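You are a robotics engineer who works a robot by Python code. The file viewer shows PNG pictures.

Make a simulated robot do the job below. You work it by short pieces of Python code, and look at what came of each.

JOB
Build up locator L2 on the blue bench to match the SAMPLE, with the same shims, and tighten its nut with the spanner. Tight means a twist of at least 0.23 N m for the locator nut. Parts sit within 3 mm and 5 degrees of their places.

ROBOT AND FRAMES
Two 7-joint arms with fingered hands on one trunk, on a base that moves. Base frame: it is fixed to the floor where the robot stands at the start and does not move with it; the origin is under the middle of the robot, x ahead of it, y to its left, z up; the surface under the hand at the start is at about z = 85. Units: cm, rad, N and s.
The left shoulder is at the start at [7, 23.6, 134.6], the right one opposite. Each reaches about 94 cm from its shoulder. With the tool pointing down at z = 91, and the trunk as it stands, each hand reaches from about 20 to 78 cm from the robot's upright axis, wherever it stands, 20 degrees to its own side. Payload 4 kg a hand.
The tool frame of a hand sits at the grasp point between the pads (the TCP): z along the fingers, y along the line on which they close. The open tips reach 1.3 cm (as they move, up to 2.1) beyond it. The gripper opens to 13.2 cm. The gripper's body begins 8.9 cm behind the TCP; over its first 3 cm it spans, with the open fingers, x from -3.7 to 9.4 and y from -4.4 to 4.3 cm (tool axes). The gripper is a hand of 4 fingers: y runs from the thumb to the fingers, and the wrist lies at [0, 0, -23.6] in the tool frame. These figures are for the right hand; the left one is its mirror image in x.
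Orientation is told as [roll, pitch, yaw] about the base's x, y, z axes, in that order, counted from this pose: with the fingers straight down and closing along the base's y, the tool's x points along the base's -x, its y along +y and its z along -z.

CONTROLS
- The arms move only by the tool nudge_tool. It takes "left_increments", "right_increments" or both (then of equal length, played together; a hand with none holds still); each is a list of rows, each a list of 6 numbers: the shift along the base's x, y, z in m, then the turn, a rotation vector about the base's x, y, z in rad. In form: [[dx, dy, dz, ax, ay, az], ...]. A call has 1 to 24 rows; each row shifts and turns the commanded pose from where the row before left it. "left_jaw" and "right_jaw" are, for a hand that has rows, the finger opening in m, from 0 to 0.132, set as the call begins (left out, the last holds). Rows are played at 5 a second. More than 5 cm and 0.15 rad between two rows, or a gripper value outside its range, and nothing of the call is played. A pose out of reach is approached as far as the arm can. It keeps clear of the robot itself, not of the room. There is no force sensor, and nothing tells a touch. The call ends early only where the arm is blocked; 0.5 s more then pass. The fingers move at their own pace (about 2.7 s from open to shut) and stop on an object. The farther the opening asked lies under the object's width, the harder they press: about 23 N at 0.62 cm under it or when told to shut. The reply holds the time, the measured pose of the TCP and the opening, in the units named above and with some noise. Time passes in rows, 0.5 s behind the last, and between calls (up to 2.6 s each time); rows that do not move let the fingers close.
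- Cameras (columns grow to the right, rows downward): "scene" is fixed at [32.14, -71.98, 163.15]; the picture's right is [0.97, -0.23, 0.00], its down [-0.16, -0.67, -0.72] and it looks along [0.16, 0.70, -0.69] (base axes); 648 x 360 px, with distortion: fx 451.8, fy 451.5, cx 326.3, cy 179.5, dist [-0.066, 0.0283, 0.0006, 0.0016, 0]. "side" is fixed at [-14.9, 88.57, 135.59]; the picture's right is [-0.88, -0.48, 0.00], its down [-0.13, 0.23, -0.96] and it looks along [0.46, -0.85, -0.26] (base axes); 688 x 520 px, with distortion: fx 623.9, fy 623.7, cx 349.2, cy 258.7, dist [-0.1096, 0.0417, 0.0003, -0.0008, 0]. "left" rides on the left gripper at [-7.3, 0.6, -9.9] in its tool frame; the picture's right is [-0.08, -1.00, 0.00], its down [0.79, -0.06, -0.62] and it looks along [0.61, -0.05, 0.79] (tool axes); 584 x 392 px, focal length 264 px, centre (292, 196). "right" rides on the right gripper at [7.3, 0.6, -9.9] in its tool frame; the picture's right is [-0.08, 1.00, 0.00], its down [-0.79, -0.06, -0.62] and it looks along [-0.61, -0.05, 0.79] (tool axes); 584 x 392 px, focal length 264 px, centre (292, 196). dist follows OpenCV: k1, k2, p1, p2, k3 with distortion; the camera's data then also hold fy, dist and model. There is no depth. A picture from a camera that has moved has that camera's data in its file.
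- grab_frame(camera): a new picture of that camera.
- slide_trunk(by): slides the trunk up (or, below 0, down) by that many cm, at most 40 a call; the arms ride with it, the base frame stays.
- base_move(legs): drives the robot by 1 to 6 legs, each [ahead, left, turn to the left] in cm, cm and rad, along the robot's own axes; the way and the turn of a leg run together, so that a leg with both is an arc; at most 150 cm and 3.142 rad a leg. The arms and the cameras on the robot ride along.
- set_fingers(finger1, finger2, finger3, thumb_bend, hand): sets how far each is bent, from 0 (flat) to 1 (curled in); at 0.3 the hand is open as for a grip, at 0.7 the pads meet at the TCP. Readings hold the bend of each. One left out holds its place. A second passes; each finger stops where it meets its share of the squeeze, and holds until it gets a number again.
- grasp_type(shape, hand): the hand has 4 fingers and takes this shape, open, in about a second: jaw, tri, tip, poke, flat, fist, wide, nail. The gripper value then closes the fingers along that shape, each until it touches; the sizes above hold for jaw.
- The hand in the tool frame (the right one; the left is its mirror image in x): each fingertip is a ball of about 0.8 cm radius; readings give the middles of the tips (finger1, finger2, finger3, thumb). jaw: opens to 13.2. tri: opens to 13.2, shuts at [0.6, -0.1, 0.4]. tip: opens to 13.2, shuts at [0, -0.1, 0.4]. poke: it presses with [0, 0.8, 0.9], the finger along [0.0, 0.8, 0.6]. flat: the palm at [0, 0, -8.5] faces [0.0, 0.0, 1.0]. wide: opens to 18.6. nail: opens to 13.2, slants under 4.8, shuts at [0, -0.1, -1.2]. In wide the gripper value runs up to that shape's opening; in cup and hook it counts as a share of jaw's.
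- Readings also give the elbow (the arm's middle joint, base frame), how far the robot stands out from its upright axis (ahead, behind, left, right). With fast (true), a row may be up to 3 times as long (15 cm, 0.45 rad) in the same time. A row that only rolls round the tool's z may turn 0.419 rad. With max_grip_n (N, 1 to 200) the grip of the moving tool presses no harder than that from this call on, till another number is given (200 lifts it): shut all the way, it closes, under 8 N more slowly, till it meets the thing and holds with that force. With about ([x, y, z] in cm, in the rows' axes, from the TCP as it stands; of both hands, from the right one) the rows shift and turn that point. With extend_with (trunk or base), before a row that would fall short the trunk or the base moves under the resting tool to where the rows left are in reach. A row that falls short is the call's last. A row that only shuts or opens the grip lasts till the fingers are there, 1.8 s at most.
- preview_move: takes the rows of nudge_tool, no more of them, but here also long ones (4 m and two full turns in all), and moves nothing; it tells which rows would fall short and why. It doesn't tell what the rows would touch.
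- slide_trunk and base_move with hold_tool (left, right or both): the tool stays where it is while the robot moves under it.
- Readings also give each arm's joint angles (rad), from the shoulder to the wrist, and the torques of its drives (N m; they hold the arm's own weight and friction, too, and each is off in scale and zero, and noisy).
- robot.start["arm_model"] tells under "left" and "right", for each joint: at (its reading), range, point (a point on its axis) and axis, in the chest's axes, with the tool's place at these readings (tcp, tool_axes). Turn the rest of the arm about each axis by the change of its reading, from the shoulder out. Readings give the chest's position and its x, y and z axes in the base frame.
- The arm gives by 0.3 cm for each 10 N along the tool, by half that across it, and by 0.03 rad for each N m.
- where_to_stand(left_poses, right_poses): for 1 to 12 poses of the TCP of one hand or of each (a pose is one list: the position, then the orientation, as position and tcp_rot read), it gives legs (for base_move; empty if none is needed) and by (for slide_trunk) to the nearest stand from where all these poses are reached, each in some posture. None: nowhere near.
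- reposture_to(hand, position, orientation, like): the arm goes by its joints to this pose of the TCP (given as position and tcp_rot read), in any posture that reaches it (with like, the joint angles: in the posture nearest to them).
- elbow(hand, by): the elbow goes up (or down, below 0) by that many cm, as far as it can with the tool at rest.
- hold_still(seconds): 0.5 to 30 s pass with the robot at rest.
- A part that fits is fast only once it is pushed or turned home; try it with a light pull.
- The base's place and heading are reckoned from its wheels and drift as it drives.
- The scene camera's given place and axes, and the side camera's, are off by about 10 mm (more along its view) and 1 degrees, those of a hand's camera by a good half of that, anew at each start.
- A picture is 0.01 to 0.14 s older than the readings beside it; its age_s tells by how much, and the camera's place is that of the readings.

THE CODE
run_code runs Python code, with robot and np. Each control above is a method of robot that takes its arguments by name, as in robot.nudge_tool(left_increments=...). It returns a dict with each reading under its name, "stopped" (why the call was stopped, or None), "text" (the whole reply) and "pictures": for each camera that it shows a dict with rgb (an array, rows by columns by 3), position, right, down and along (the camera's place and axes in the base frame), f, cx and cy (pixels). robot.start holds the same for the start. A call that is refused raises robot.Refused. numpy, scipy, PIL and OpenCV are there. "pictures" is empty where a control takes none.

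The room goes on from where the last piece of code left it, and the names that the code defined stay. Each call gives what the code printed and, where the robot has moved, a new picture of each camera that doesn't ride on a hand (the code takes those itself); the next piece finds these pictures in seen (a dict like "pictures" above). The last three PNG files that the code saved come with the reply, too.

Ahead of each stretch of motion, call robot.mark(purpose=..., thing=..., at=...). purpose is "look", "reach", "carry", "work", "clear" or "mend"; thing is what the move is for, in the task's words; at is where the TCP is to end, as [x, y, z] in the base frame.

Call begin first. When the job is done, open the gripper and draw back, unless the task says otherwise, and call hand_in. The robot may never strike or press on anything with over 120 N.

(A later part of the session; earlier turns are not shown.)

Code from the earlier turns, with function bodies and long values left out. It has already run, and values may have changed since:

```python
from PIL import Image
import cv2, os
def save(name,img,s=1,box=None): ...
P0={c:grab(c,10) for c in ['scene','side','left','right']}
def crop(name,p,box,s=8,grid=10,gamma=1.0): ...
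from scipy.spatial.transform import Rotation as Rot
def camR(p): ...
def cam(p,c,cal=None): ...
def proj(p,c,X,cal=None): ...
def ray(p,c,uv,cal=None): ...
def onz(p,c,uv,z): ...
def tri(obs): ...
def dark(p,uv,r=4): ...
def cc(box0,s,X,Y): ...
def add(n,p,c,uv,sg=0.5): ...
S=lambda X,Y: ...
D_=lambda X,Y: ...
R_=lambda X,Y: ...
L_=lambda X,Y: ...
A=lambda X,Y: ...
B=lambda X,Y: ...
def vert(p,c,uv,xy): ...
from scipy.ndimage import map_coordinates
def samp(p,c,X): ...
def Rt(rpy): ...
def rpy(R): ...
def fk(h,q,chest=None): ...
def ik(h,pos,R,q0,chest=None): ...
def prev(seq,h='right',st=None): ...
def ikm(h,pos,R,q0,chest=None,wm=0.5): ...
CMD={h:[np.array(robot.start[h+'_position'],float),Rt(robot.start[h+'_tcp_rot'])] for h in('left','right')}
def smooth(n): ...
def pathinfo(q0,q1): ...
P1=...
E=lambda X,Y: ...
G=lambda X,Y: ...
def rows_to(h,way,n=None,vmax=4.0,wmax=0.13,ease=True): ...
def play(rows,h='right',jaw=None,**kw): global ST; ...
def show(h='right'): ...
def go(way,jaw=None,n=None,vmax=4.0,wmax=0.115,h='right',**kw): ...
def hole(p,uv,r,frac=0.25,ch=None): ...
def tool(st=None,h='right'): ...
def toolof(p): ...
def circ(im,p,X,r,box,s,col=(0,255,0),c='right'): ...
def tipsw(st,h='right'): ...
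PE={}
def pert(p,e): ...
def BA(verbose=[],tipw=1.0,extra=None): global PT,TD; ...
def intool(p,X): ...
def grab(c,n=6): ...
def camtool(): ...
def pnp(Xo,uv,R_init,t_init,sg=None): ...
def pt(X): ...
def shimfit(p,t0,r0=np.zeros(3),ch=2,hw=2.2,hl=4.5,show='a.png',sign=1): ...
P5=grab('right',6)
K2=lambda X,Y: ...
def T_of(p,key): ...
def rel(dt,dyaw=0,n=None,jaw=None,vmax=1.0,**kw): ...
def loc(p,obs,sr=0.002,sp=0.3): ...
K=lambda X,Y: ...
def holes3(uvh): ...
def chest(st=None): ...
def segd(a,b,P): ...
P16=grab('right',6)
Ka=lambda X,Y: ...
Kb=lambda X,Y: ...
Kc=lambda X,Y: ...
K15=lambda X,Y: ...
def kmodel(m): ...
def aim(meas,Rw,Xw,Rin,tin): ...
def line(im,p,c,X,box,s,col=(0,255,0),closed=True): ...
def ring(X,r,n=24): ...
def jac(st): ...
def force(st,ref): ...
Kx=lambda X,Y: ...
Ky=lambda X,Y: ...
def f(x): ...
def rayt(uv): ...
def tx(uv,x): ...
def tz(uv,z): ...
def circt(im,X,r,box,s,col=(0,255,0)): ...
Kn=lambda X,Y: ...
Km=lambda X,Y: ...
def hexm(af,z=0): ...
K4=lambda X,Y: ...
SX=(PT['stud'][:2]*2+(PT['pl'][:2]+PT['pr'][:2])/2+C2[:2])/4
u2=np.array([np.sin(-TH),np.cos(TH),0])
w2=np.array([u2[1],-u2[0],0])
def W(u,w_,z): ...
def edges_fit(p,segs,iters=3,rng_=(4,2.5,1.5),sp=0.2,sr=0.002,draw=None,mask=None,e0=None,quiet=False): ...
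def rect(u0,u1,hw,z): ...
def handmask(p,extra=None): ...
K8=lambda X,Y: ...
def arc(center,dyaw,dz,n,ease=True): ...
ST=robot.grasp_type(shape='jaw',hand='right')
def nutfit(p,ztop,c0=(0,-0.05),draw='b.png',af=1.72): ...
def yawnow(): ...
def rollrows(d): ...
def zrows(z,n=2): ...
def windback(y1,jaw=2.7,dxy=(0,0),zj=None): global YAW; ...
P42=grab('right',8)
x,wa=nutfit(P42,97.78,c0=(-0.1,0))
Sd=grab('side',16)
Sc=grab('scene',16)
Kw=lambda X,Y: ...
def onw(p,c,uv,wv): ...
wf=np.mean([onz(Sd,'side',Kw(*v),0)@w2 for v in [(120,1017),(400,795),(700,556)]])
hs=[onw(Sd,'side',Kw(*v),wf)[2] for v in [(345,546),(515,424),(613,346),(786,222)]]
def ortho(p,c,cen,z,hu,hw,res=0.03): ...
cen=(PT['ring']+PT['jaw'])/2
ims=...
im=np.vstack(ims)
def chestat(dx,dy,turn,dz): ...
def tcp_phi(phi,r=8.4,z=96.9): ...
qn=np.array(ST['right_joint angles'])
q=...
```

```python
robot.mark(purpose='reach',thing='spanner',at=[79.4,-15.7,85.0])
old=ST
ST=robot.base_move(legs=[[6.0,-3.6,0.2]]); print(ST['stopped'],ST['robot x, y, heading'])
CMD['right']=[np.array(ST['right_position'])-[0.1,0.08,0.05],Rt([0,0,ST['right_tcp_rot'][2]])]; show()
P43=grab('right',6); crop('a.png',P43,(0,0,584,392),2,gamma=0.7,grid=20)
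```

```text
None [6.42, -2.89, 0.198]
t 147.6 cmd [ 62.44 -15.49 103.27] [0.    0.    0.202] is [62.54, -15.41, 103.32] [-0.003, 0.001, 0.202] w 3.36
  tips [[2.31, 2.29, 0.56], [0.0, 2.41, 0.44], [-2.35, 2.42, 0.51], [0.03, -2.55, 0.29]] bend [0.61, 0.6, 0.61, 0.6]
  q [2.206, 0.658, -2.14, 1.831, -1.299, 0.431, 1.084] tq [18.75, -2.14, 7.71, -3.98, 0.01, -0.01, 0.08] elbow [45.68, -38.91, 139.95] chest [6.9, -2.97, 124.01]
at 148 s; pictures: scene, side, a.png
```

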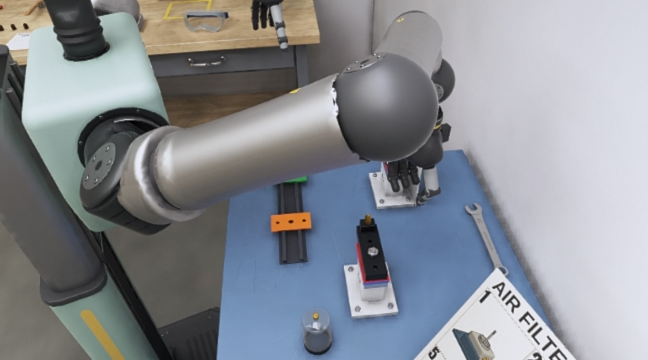

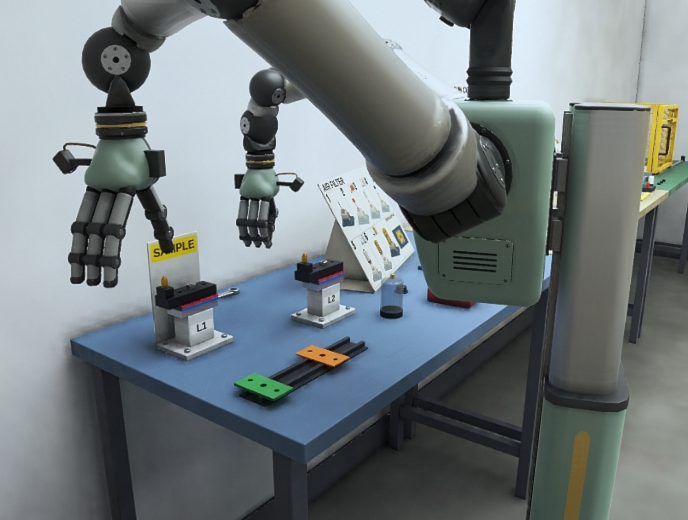

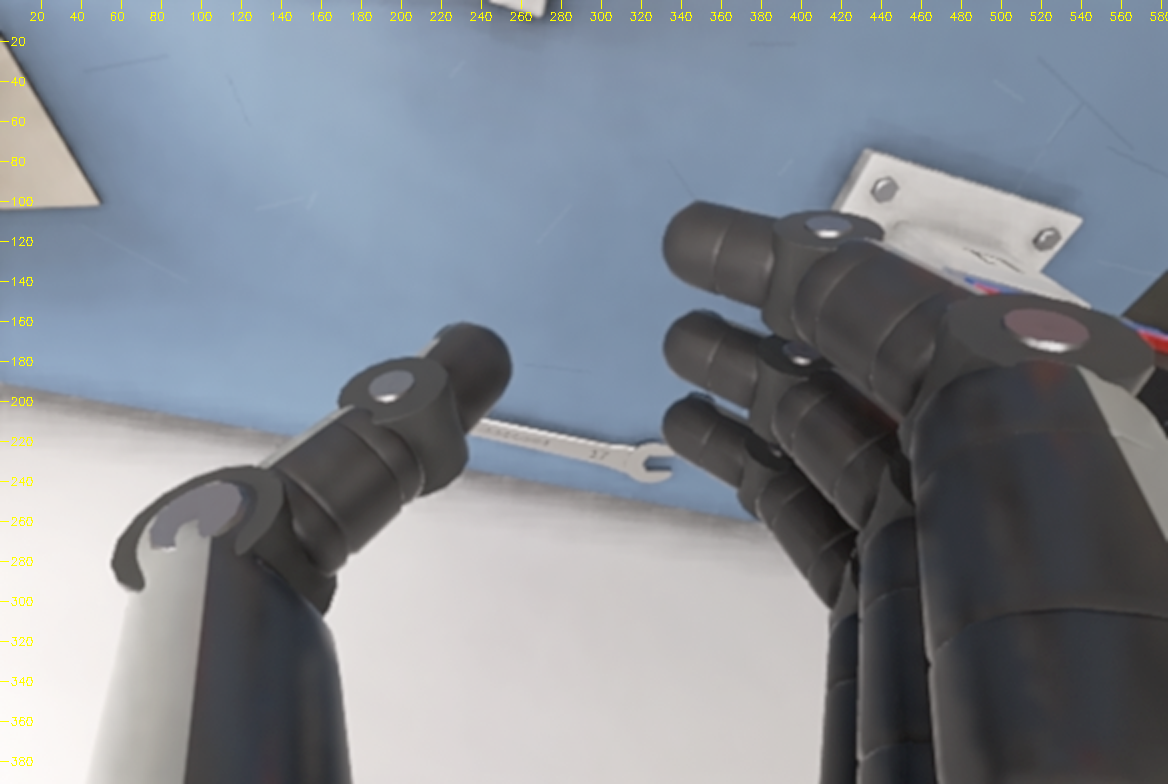

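```python
crop('a.png',P43,(400,55,560,145),7,gamma=0.8)
for n in ['Cnr','Cnl','Bfl','jaw']: print(n,proj(P43,'right',PT[n]))
crop('b.png',P43,(225,195,345,255),9,gamma=0.8)
```

```text
Cnr [437.501  75.223]
Cnl [543.09  107.315]
Bfl [271.048   8.731]
jaw [322.615 230.441]
at 148 s; pictures: a.png, b.png
```

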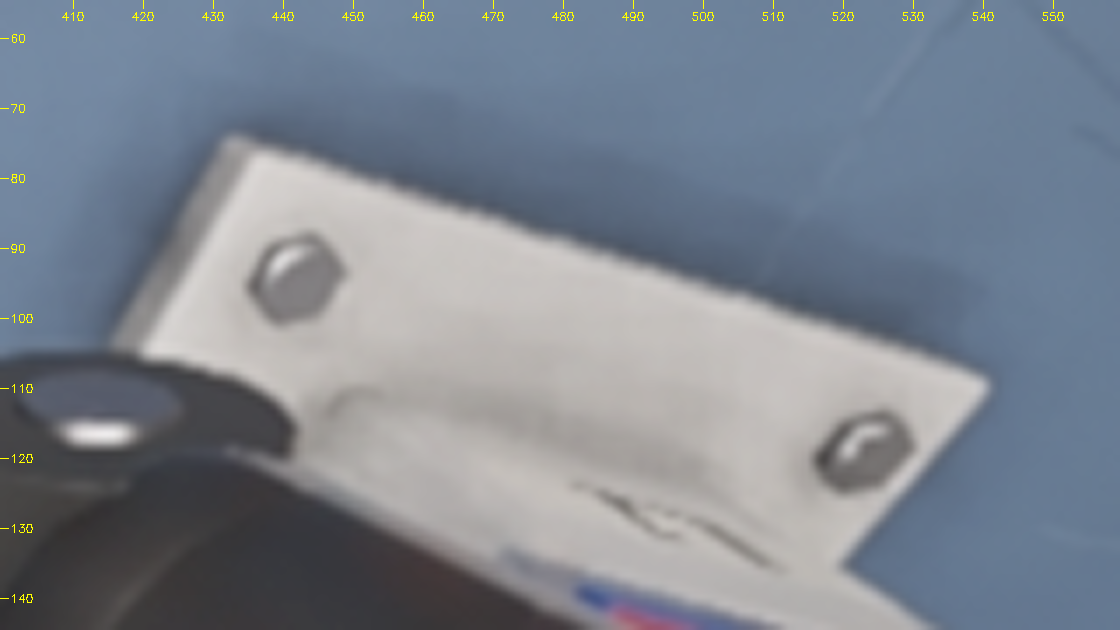

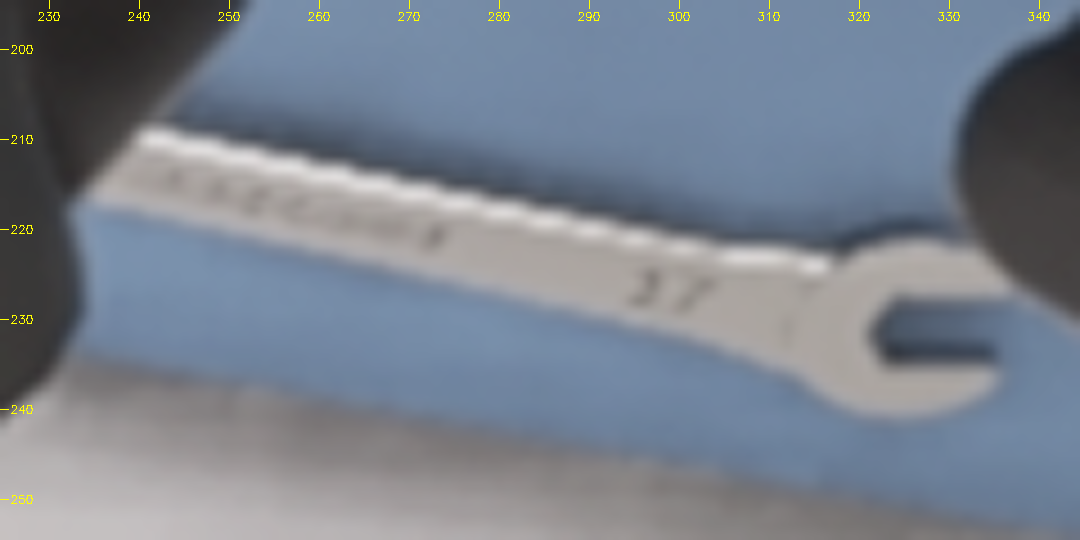

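```python
us=PT['jaw']-PT['ring']; us[2]=0; us/=np.linalg.norm(us); ws=np.array([us[1],-us[0],0]); YS=np.arctan2(us[1],us[0]); print(YS)
G0=cen+1.2*us-3.65*ws; G0[2]=90.0; print(G0)
ST=robot.grasp_type(shape='nail',hand='right')
way=[([70,-16.5,100],0.9),(G0+[-1,0,3.5],YS-0.05),(G0,YS)]
print(prev([(p,[0,0,y]) for p,y in way]+[(G0+[2,0,-5.3],[0,0,YS])],st=ST))
go(way,jaw=10.0,vmax=3.2)
P44=grab('right',8); crop('a.png',P44,(0,0,584,392),2,gamma=0.7,grid=20)
```

```text
1.4183372826182843
[ 77.957 -15.55   90.   ]
every row is in reach
right fingertips at the last pose, as now bent (base frame): [[69.9, -16.2, 85.6], [72.8, -14.4, 84.1], [70.6, -11.7, 85.6], [87.1, -16.6, 84.2]]
t 151.9 cmd [ 77.96 -15.55  90.  ] [0.    0.    1.418] is [77.92, -15.36, 90.12] [0.001, 0.002, 1.416] w 9.95
  tips [[2.35, 10.24, -1.21], [0.05, 5.82, 0.59], [-2.28, 10.29, -1.16], [-0.02, -5.92, 0.32]] bend [0.01, 0.4, 0.01, 0.4]
  q [1.803, 0.351, -2.267, 1.014, -1.141, 0.497, -0.525] tq [24.89, 0.04, 5.16, -5.02, 0.13, -0.03, 0.04] elbow [52.01, -27.81, 129.64] chest [6.72, -2.92, 123.83]
at 152 s; pictures: scene, side, a.png
```

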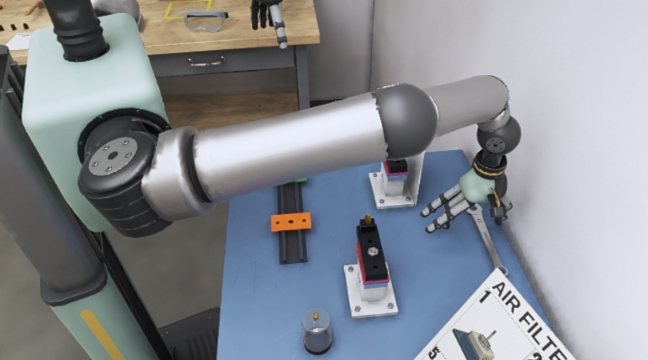

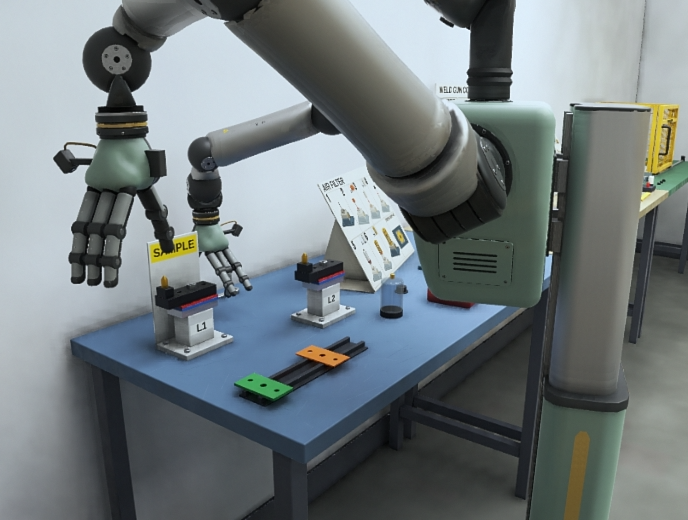

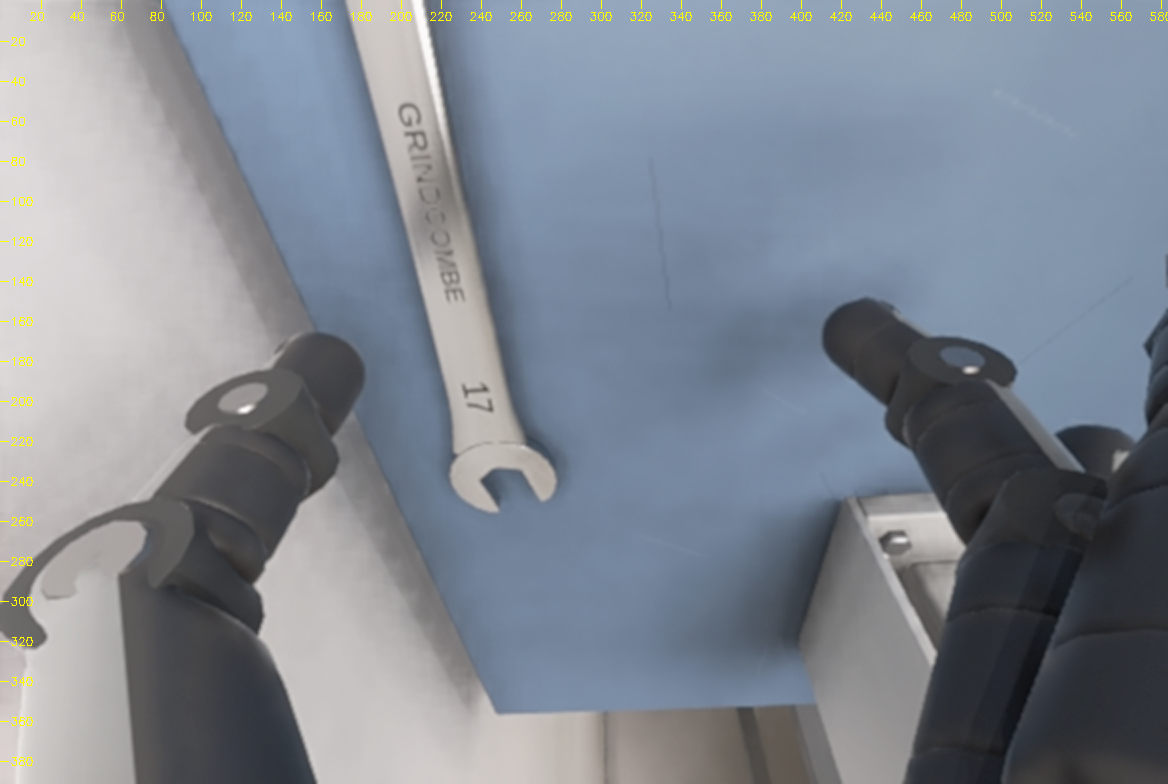

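```python
def orthot(p,z,x0,x1,y0,y1,res=0.02,name=None,gamma=0.8,grid=True):
    """top view on the plane z of the tool frame: columns = tool y, rows = -tool x"""
    xs=np.arange(x0,x1,-res); ys=np.arange(y0,y1,res)
    X=np.stack(np.broadcast_arrays(xs[:,None],ys[None,:],z if np.isscalar(z) else z(xs)[:,None]),-1).reshape(-1,3); uv=pt(X)
    im=np.stack([map_coordinates(p['rgb'][...,k].astype(float),[uv[:,1],uv[:,0]],order=3) for k in range(3)],1).reshape(len(xs),len(ys),3)
    im=(255*(np.clip(im,0,255)/255)**gamma).astype(np.uint8).copy()
    if grid:
        for x in range(int(np.ceil(x1)),int(np.floor(x0))+1):
            Y=int(round((x0-x)/res)); cv2.line(im,(0,Y),(10,Y),(255,255,0),1); cv2.putText(im,str(x),(12,Y+4),0,0.4,(255,255,0),1)
        for y in range(int(np.ceil(y0)),int(np.floor(y1))+1):
            X_=int(round((y-y0)/res)); cv2.line(im,(X_,0),(X_,10),(255,255,0),1); cv2.putText(im,str(y),(X_-6,22),0,0.4,(255,255,0),1)
    if name: Image.fromarray(im).save(name)
    return im
a,b=toolof(P44); print(a,rpy(b)); zs_=a[2]-85.72
orthot(P44,zs_,6.5,-11,-9,0,0.015,'a.png')
orthot(P44,zs_,-5.5,-10.7,-6.3,-1.3,0.006,'b.png')
print('rear edge',[tz(uv,a[2]-85.07) for uv in [(84,0),(157,163),(248.5,356)]])
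```

```text
[ 77.964 -15.423  90.057] [-0.001  0.002  1.415]
rear edge [array([ 6.683, -8.514,  4.987]), array([-1.416, -8.54 ,  4.987]), array([-30.28 ,  -7.985,   4.987])]
at 152 s; pictures: a.png, b.png
```

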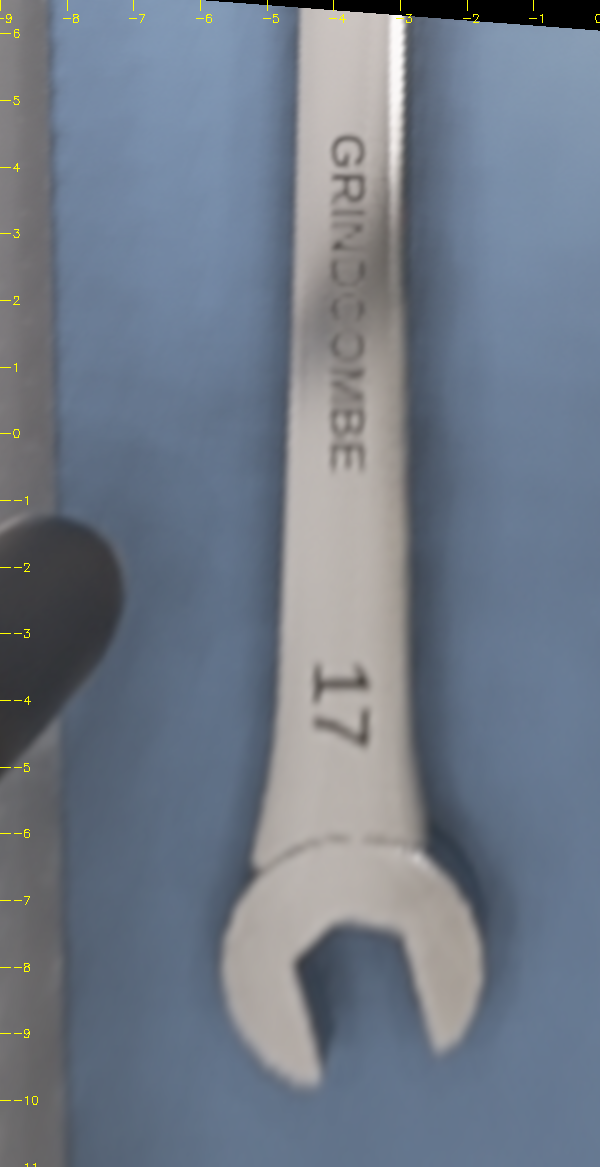

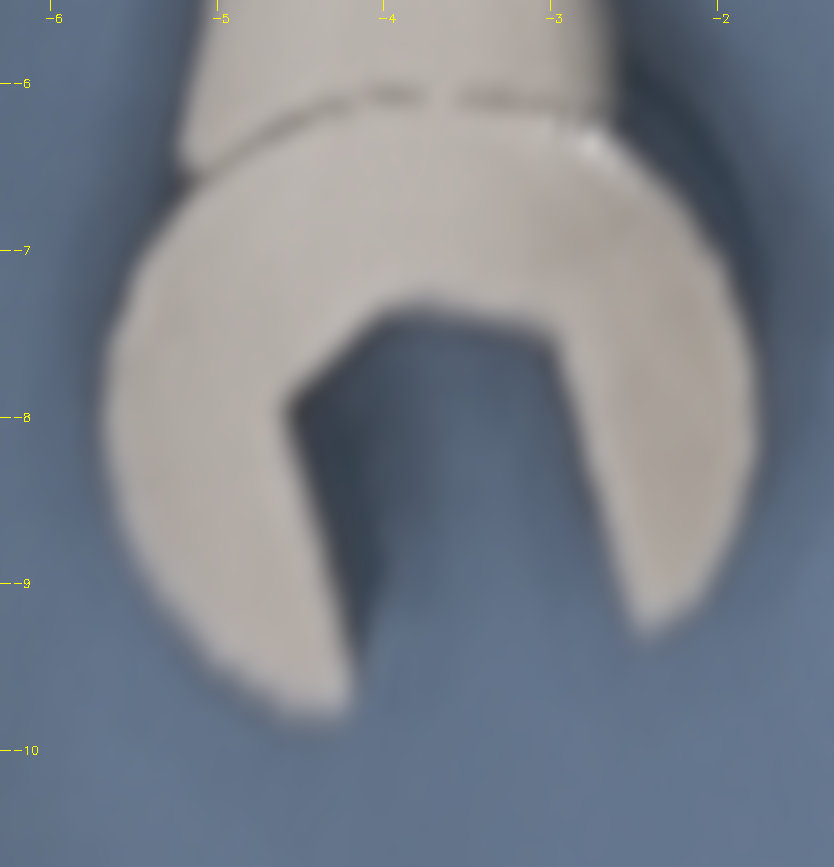

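```python
REFS=ST
rel([0.4,-0.05,3.58],0,vmax=1.3); print(force(ST,REFS))
P45=grab('right',4); a,b=toolof(P45); print(a)
crop('a.png',P45,(100,60,480,330),3,gamma=0.7)
```

```text
t 153.2 cmd [ 77.95 -15.95  86.42] [0.    0.    1.418] is [77.99, -16.07, 86.52] [0.001, 0.002, 1.416] w 9.95
  tips [[2.35, 10.24, -1.21], [0.05, 5.82, 0.59], [-2.28, 10.29, -1.16], [-0.02, -5.92, 0.32]] bend [0.01, 0.4, 0.01, 0.4]
  q [1.703, 0.361, -2.187, 0.949, -1.162, 0.421, -0.581] tq [24.79, -0.43, 4.79, -4.28, 0.17, 0.03, 0.07] elbow [52.25, -27.78, 126.58] chest [6.7, -2.96, 123.82]
[ 0.163 -0.304  0.983]
[ 77.976 -15.904  86.728]
at 153 s; pictures: scene, side, a.png
```

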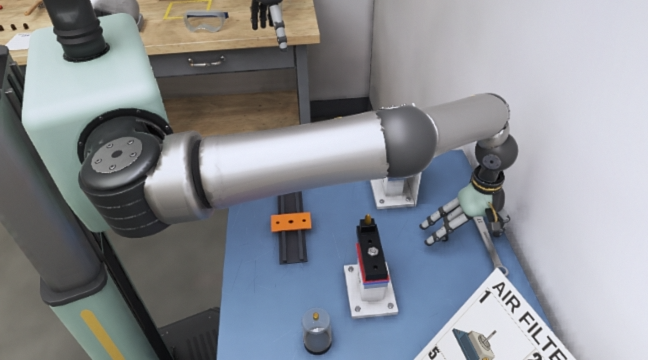

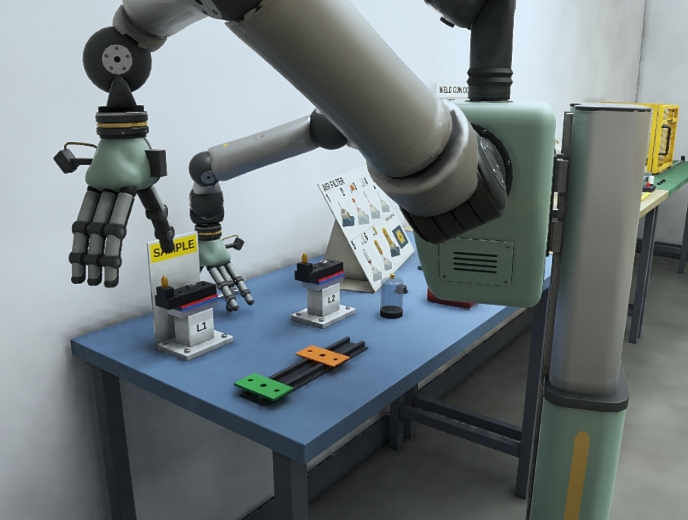

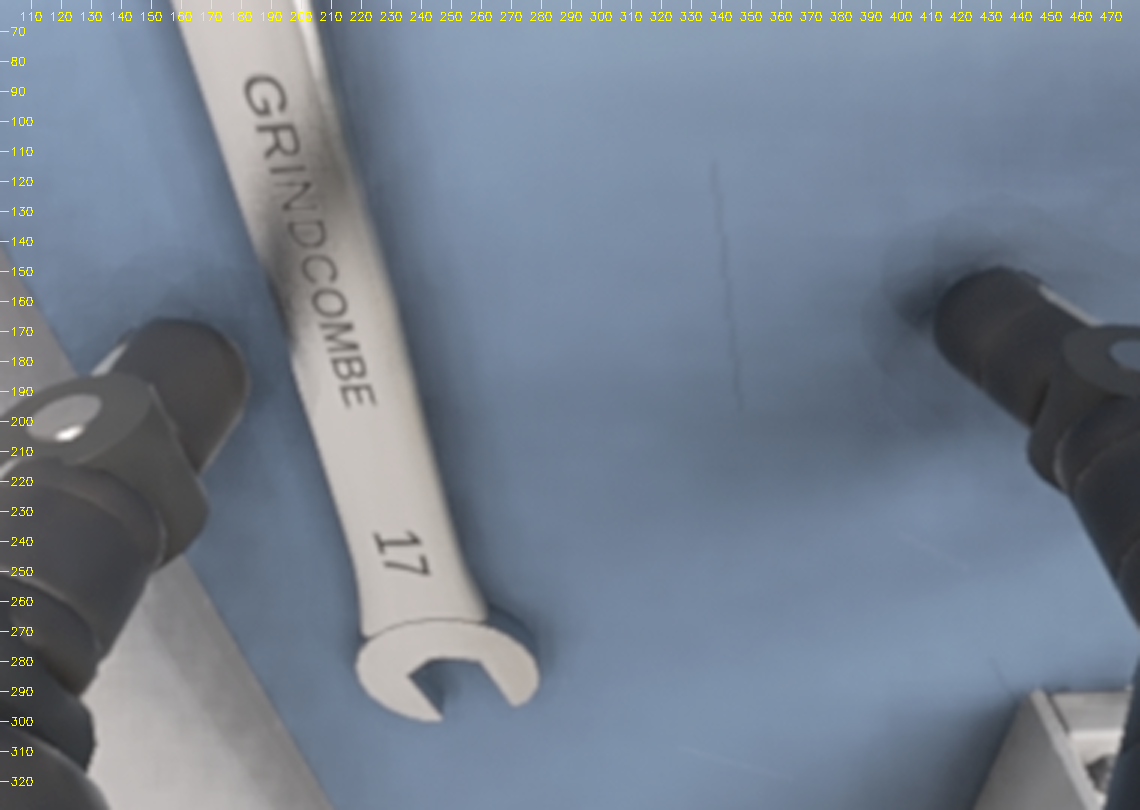

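```python
robot.mark(purpose='reach',thing='spanner: draw it off the wall to grip it',at=[79.4,-16.2,84.8])
play([[0]*6],jaw=5.0,max_grip_n=12); print(force(ST,REFS))
P46=grab('right',6); a,b=toolof(P46); print(a)
crop('a.png',P46,(100,60,480,330),3,gamma=0.7); orthot(P46,0.8,6,-11,-6,4,0.015,'b.png')
```

```text
t 158.4 cmd [ 77.95 -15.95  86.42] [0.    0.    1.418] is [78.0, -16.04, 86.52] [-0.001, 0.002, 1.416] w 7.52
  tips [[2.35, 9.23, -0.41], [-0.01, 2.79, -0.77], [-2.27, 9.18, -0.43], [-0.07, -4.42, 0.37]] bend [0.13, 0.61, 0.13, 0.43]
  q [1.705, 0.361, -2.187, 0.949, -1.161, 0.421, -0.581] tq [24.12, 0.04, 4.93, -4.3, -0.01, 0.13, 0.02] elbow [52.25, -27.78, 126.58] chest [6.7, -2.95, 123.82]
[ 0.853 -0.116  1.092]
[ 77.983 -15.876  86.729]
at 162 s; pictures: scene, side, a.png, b.png
```

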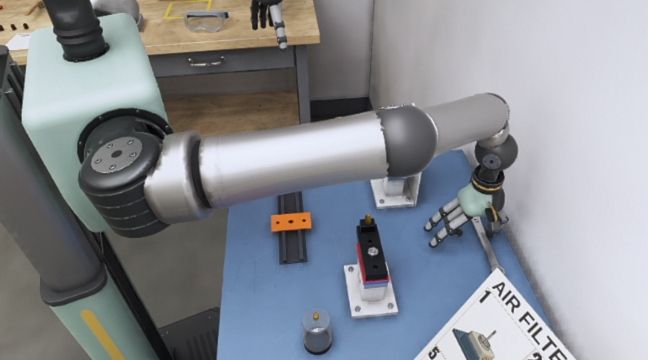

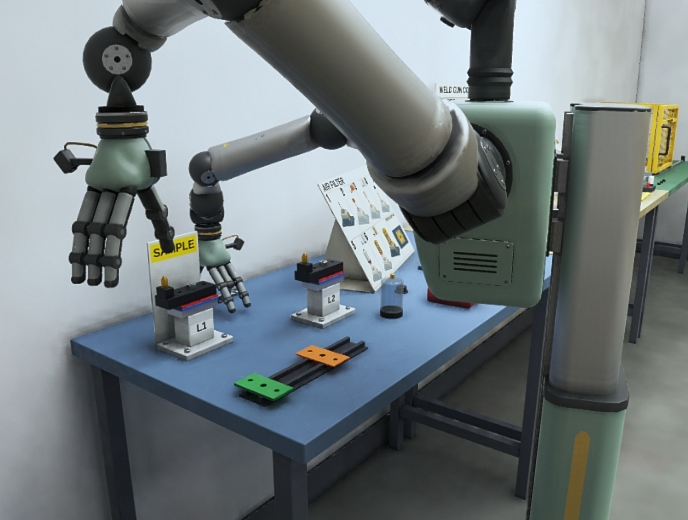

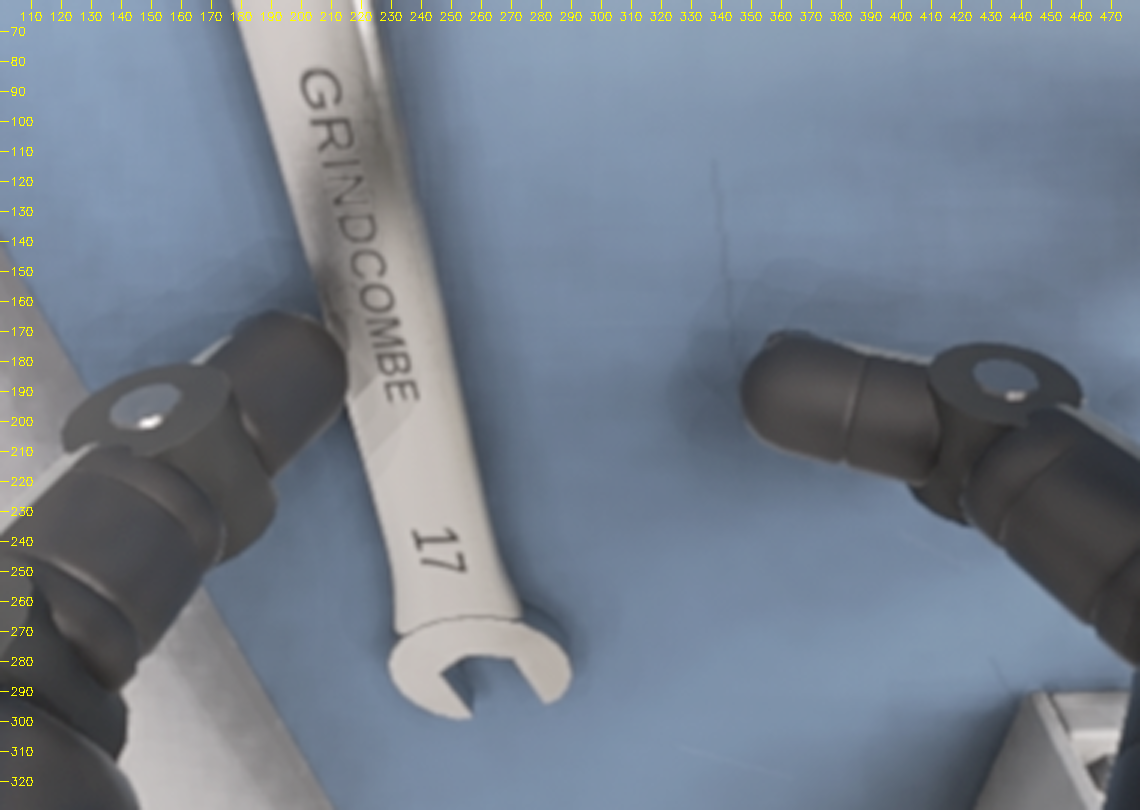

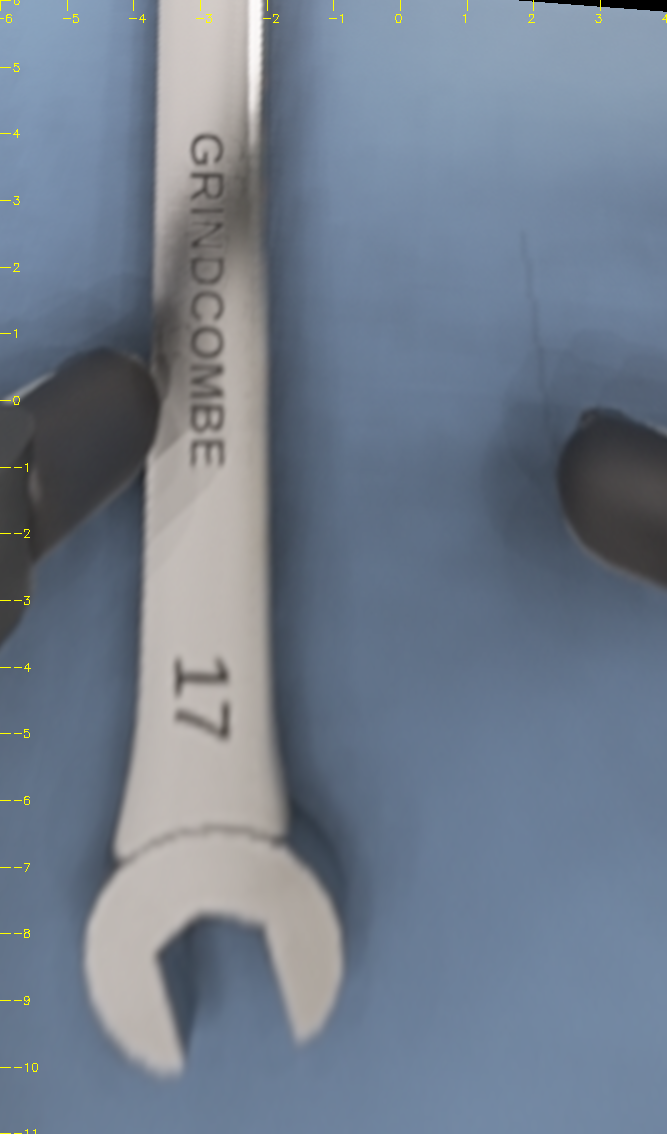

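```python
p,R=CMD['right']
go([(p+R@np.array([0,1.3,0]),R)],n=3)
P47=grab('right',4); orthot(P47,0.8,6,-11,-6,4,0.015,'b.png')
```

```text
t 164.5 cmd [ 76.66 -15.76  86.42] [0.    0.    1.418] is [76.8, -15.84, 86.63] [-0.001, 0.002, 1.416] w 7.53
  tips [[2.35, 9.23, -0.41], [-0.01, 2.79, -0.77], [-2.27, 9.18, -0.43], [0.01, -4.38, 0.36]] bend [0.13, 0.61, 0.13, 0.43]
  q [1.716, 0.398, -2.161, 1.042, -1.164, 0.372, -0.538] tq [23.94, -0.1, 5.47, -4.52, -0.09, 0.21, 0.05] elbow [52.17, -29.16, 126.97] chest [6.68, -2.95, 123.82]
at 167 s; pictures: scene, side, b.png
```

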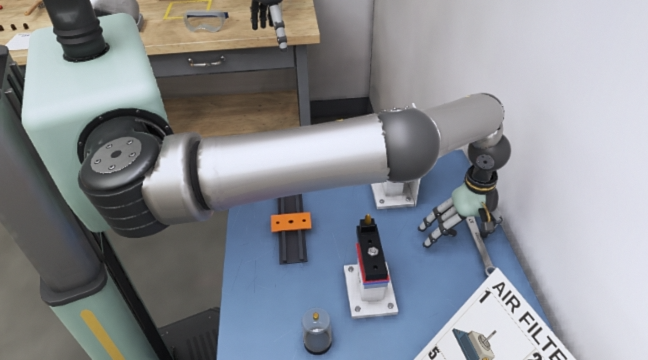

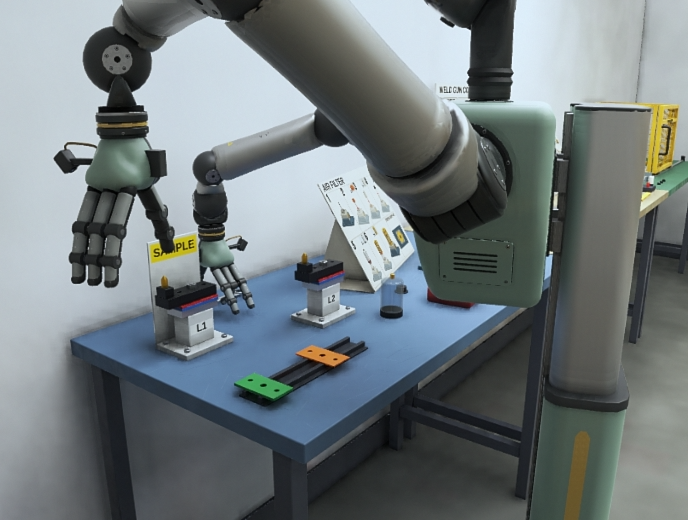

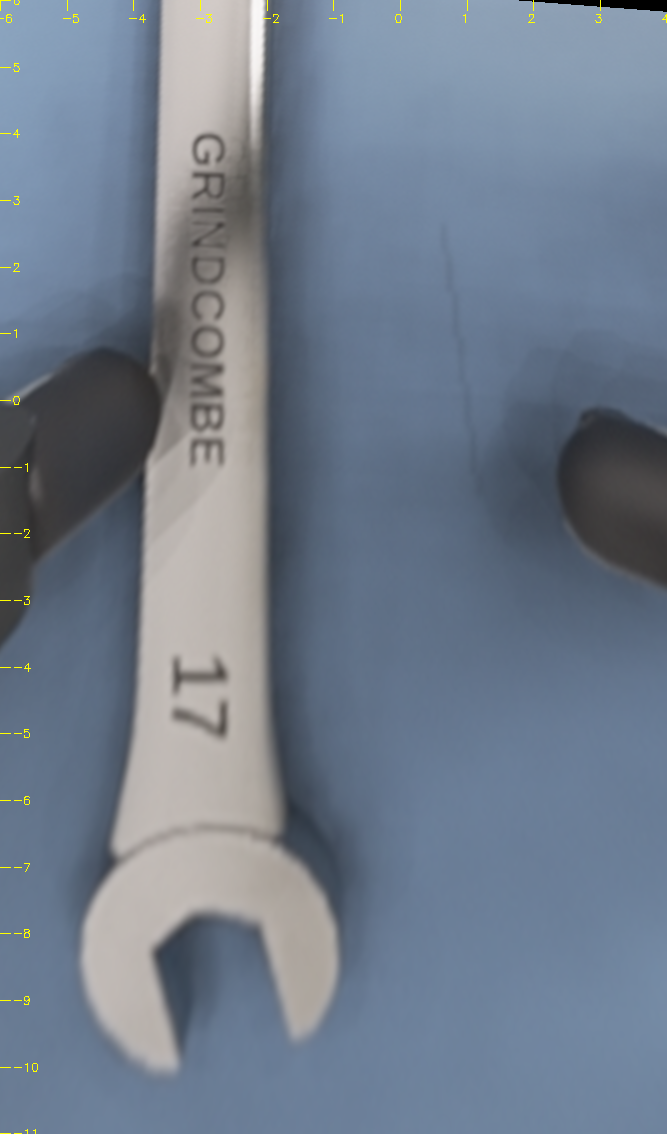

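```python
p,R=CMD['right']
go([(p+R@np.array([0,-2.76,0.0]),Rot.from_rotvec([0,0,-0.008]).as_matrix()@R)],n=4,jaw=2.9)
P48=grab('right',4); a,b=toolof(P48); print(a); crop('a.png',P48,(0,60,584,360),2,gamma=0.7); orthot(P48,0.8,6,-11,-5,5,0.015,'b.png')
```

```text
t 170.0 cmd [ 79.39 -16.17  86.42] [0.   0.   1.41] is [79.4, -16.12, 86.66] [0.001, 0.002, 1.416] w 6.53
  tips [[2.29, 10.29, -1.25], [0.06, 2.23, -0.97], [-2.31, 10.34, -1.27], [-0.04, -4.8, 0.39]] bend [0.0, 0.66, 0.0, 0.41]
  q [1.682, 0.309, -2.218, 0.829, -1.162, 0.48, -0.632] tq [24.74, -0.58, 3.94, -5.16, 0.15, 0.13, 0.0] elbow [52.77, -26.18, 125.74] chest [6.7, -2.94, 123.82]
[ 79.389 -16.245  86.596]
at 172 s; pictures: scene, side, a.png, b.png
```

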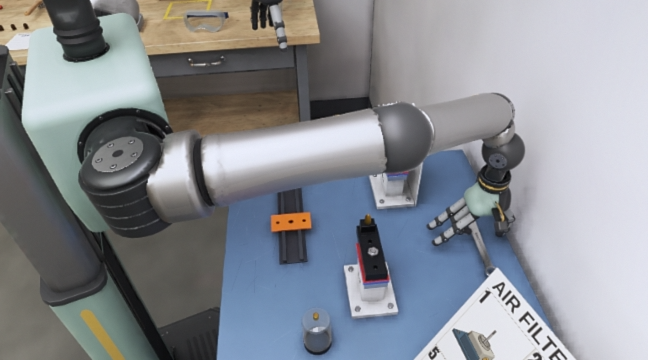

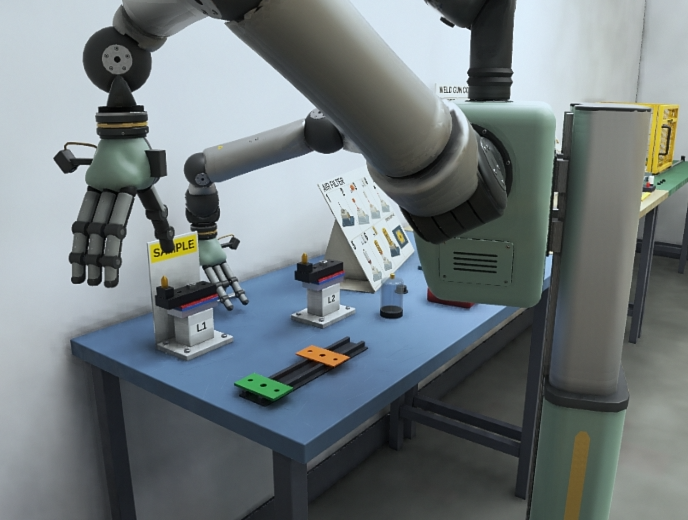

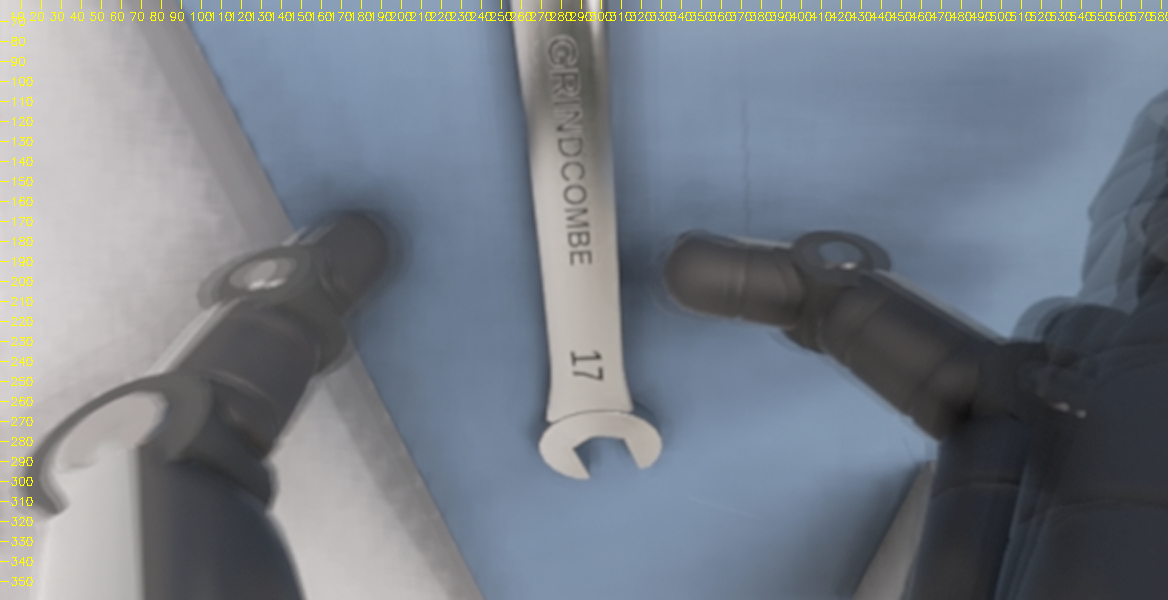

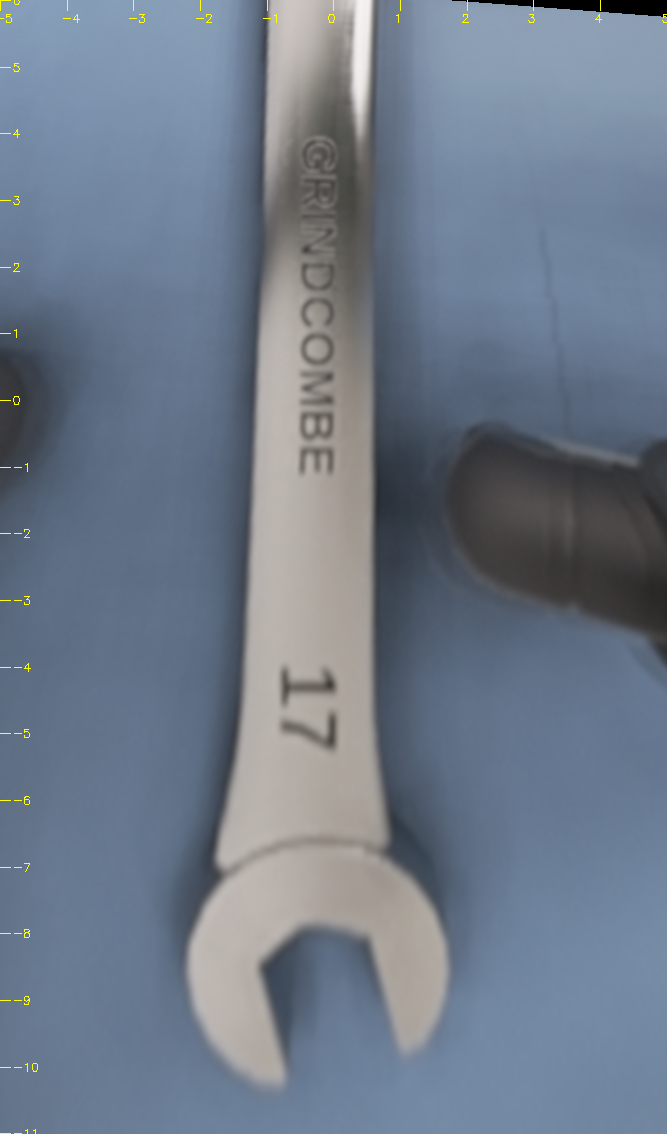

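```python
fr=[robot.grab_frame(camera='right')['pictures']['right'] for i in range(3)]
Image.fromarray(np.vstack([crop('x.png',f,(0,100,584,330),2,grid=0,gamma=0.7) for f in fr[::2]])).save('a.png')
ST=robot.hold_still(seconds=0.5); show(); print(force(ST,REFS))
crop('b.png',grab('scene',4),(400,130,540,280),6,gamma=0.8)
```

```text
t 177.5 cmd [ 79.39 -16.17  86.42] [0.   0.   1.41] is [79.43, -16.1, 86.69] [-0.001, 0.002, 1.416] w 6.72
  tips [[2.3, 7.72, 0.44], [-0.07, 1.08, -1.41], [-2.26, 7.69, 0.37], [0.07, -4.6, 0.47]] bend [0.27, 0.74, 0.27, 0.36]
  q [1.684, 0.311, -2.217, 0.833, -1.162, 0.476, -0.63] tq [24.42, 0.64, 4.18, -4.53, 0.0, 0.06, 0.04] elbow [52.77, -26.18, 125.74] chest [6.69, -2.94, 123.83]
[0.532 0.258 1.291]
at 180 s; pictures: scene, side, x.png, a.png, b.png
```

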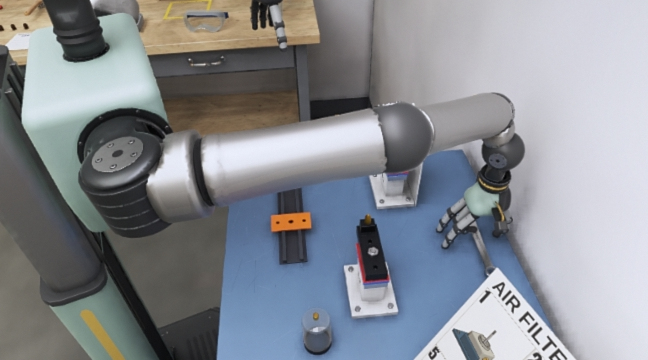

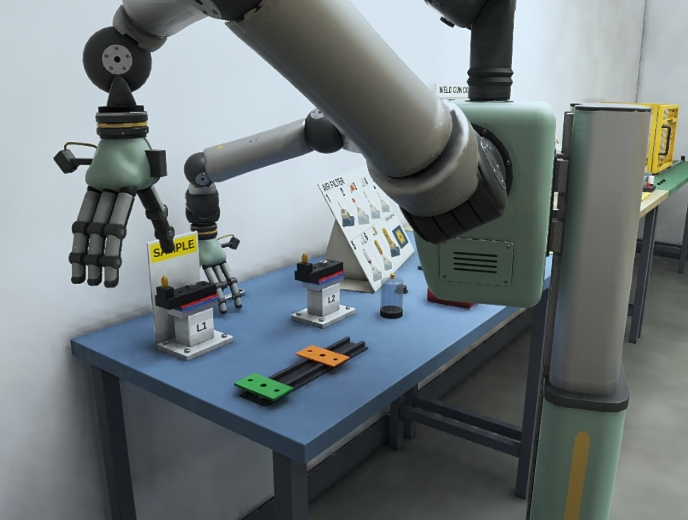

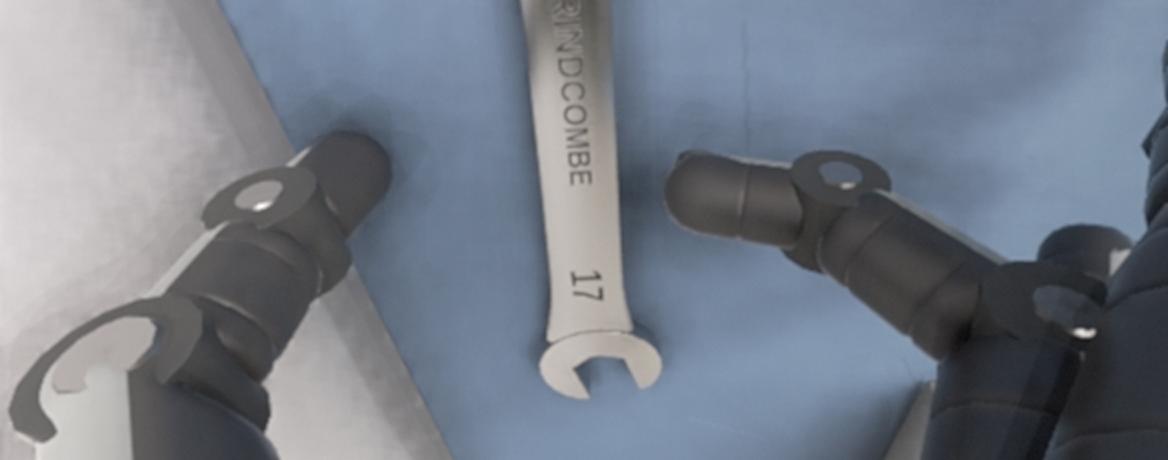

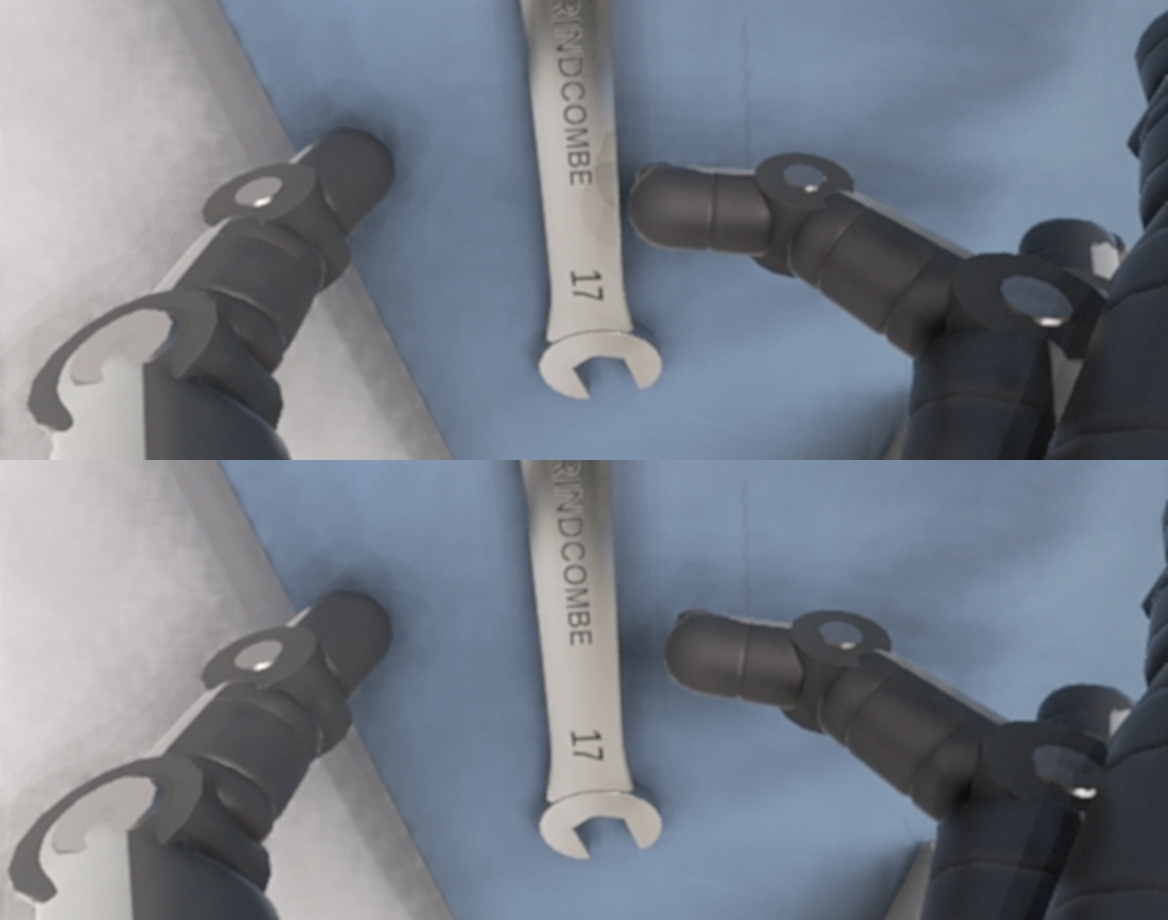

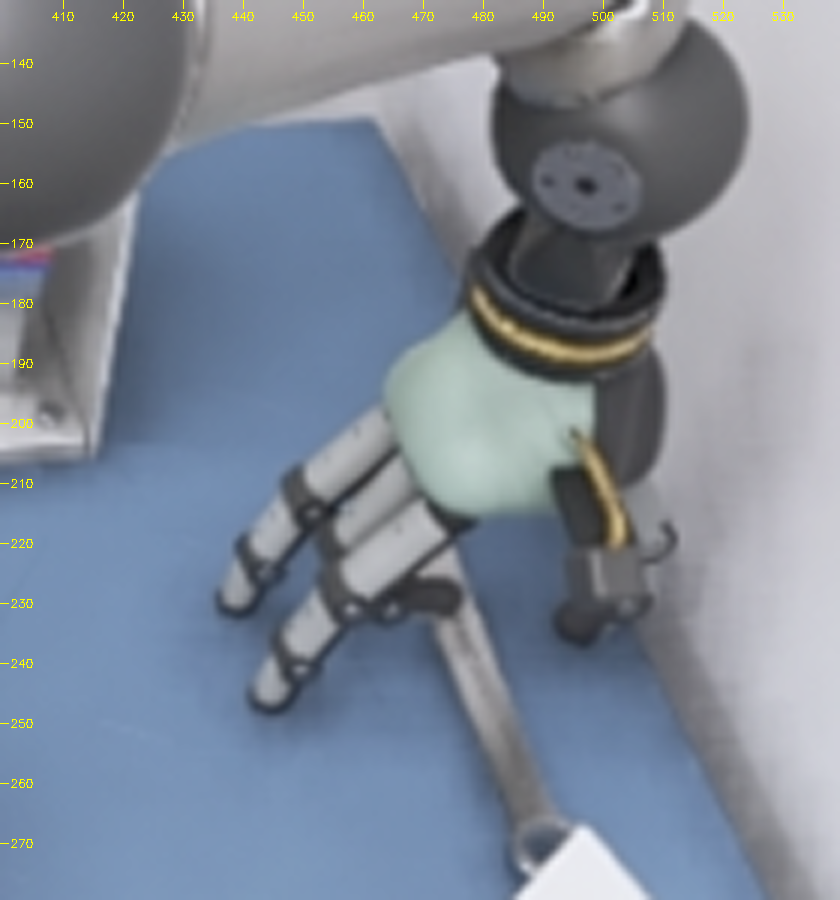

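```python
robot.mark(purpose='mend',thing='spanner: free the thumb from the bench',at=(CMD['right'][0]+[0,0,0.5]).tolist())
play([[0,0,0.005,0,0,0],[0]*6,[0]*6,[0]*6],jaw=2.9)
P49=grab('right',3); a,b=toolof(P49); print(a); crop('a.png',P49,(0,60,584,360),2,gamma=0.7,grid=20)
```

```text
t 181.3 cmd [ 79.39 -16.17  86.92] [0.   0.   1.41] is [79.52, -16.08, 87.1] [0.001, 0.002, 1.416] w 6.75
  tips [[2.3, 7.72, 0.44], [-0.07, 1.08, -1.41], [-2.26, 7.69, 0.37], [0.03, -4.59, 0.48]] bend [0.27, 0.74, 0.27, 0.35]
  q [1.691, 0.311, -2.217, 0.836, -1.169, 0.48, -0.632] tq [24.97, -0.04, 4.33, -4.89, 0.03, 0.01, 0.04] elbow [52.63, -26.25, 126.3] chest [6.7, -2.94, 123.82]
[ 79.396 -16.104  87.046]
at 183 s; pictures: scene, side, a.png
```

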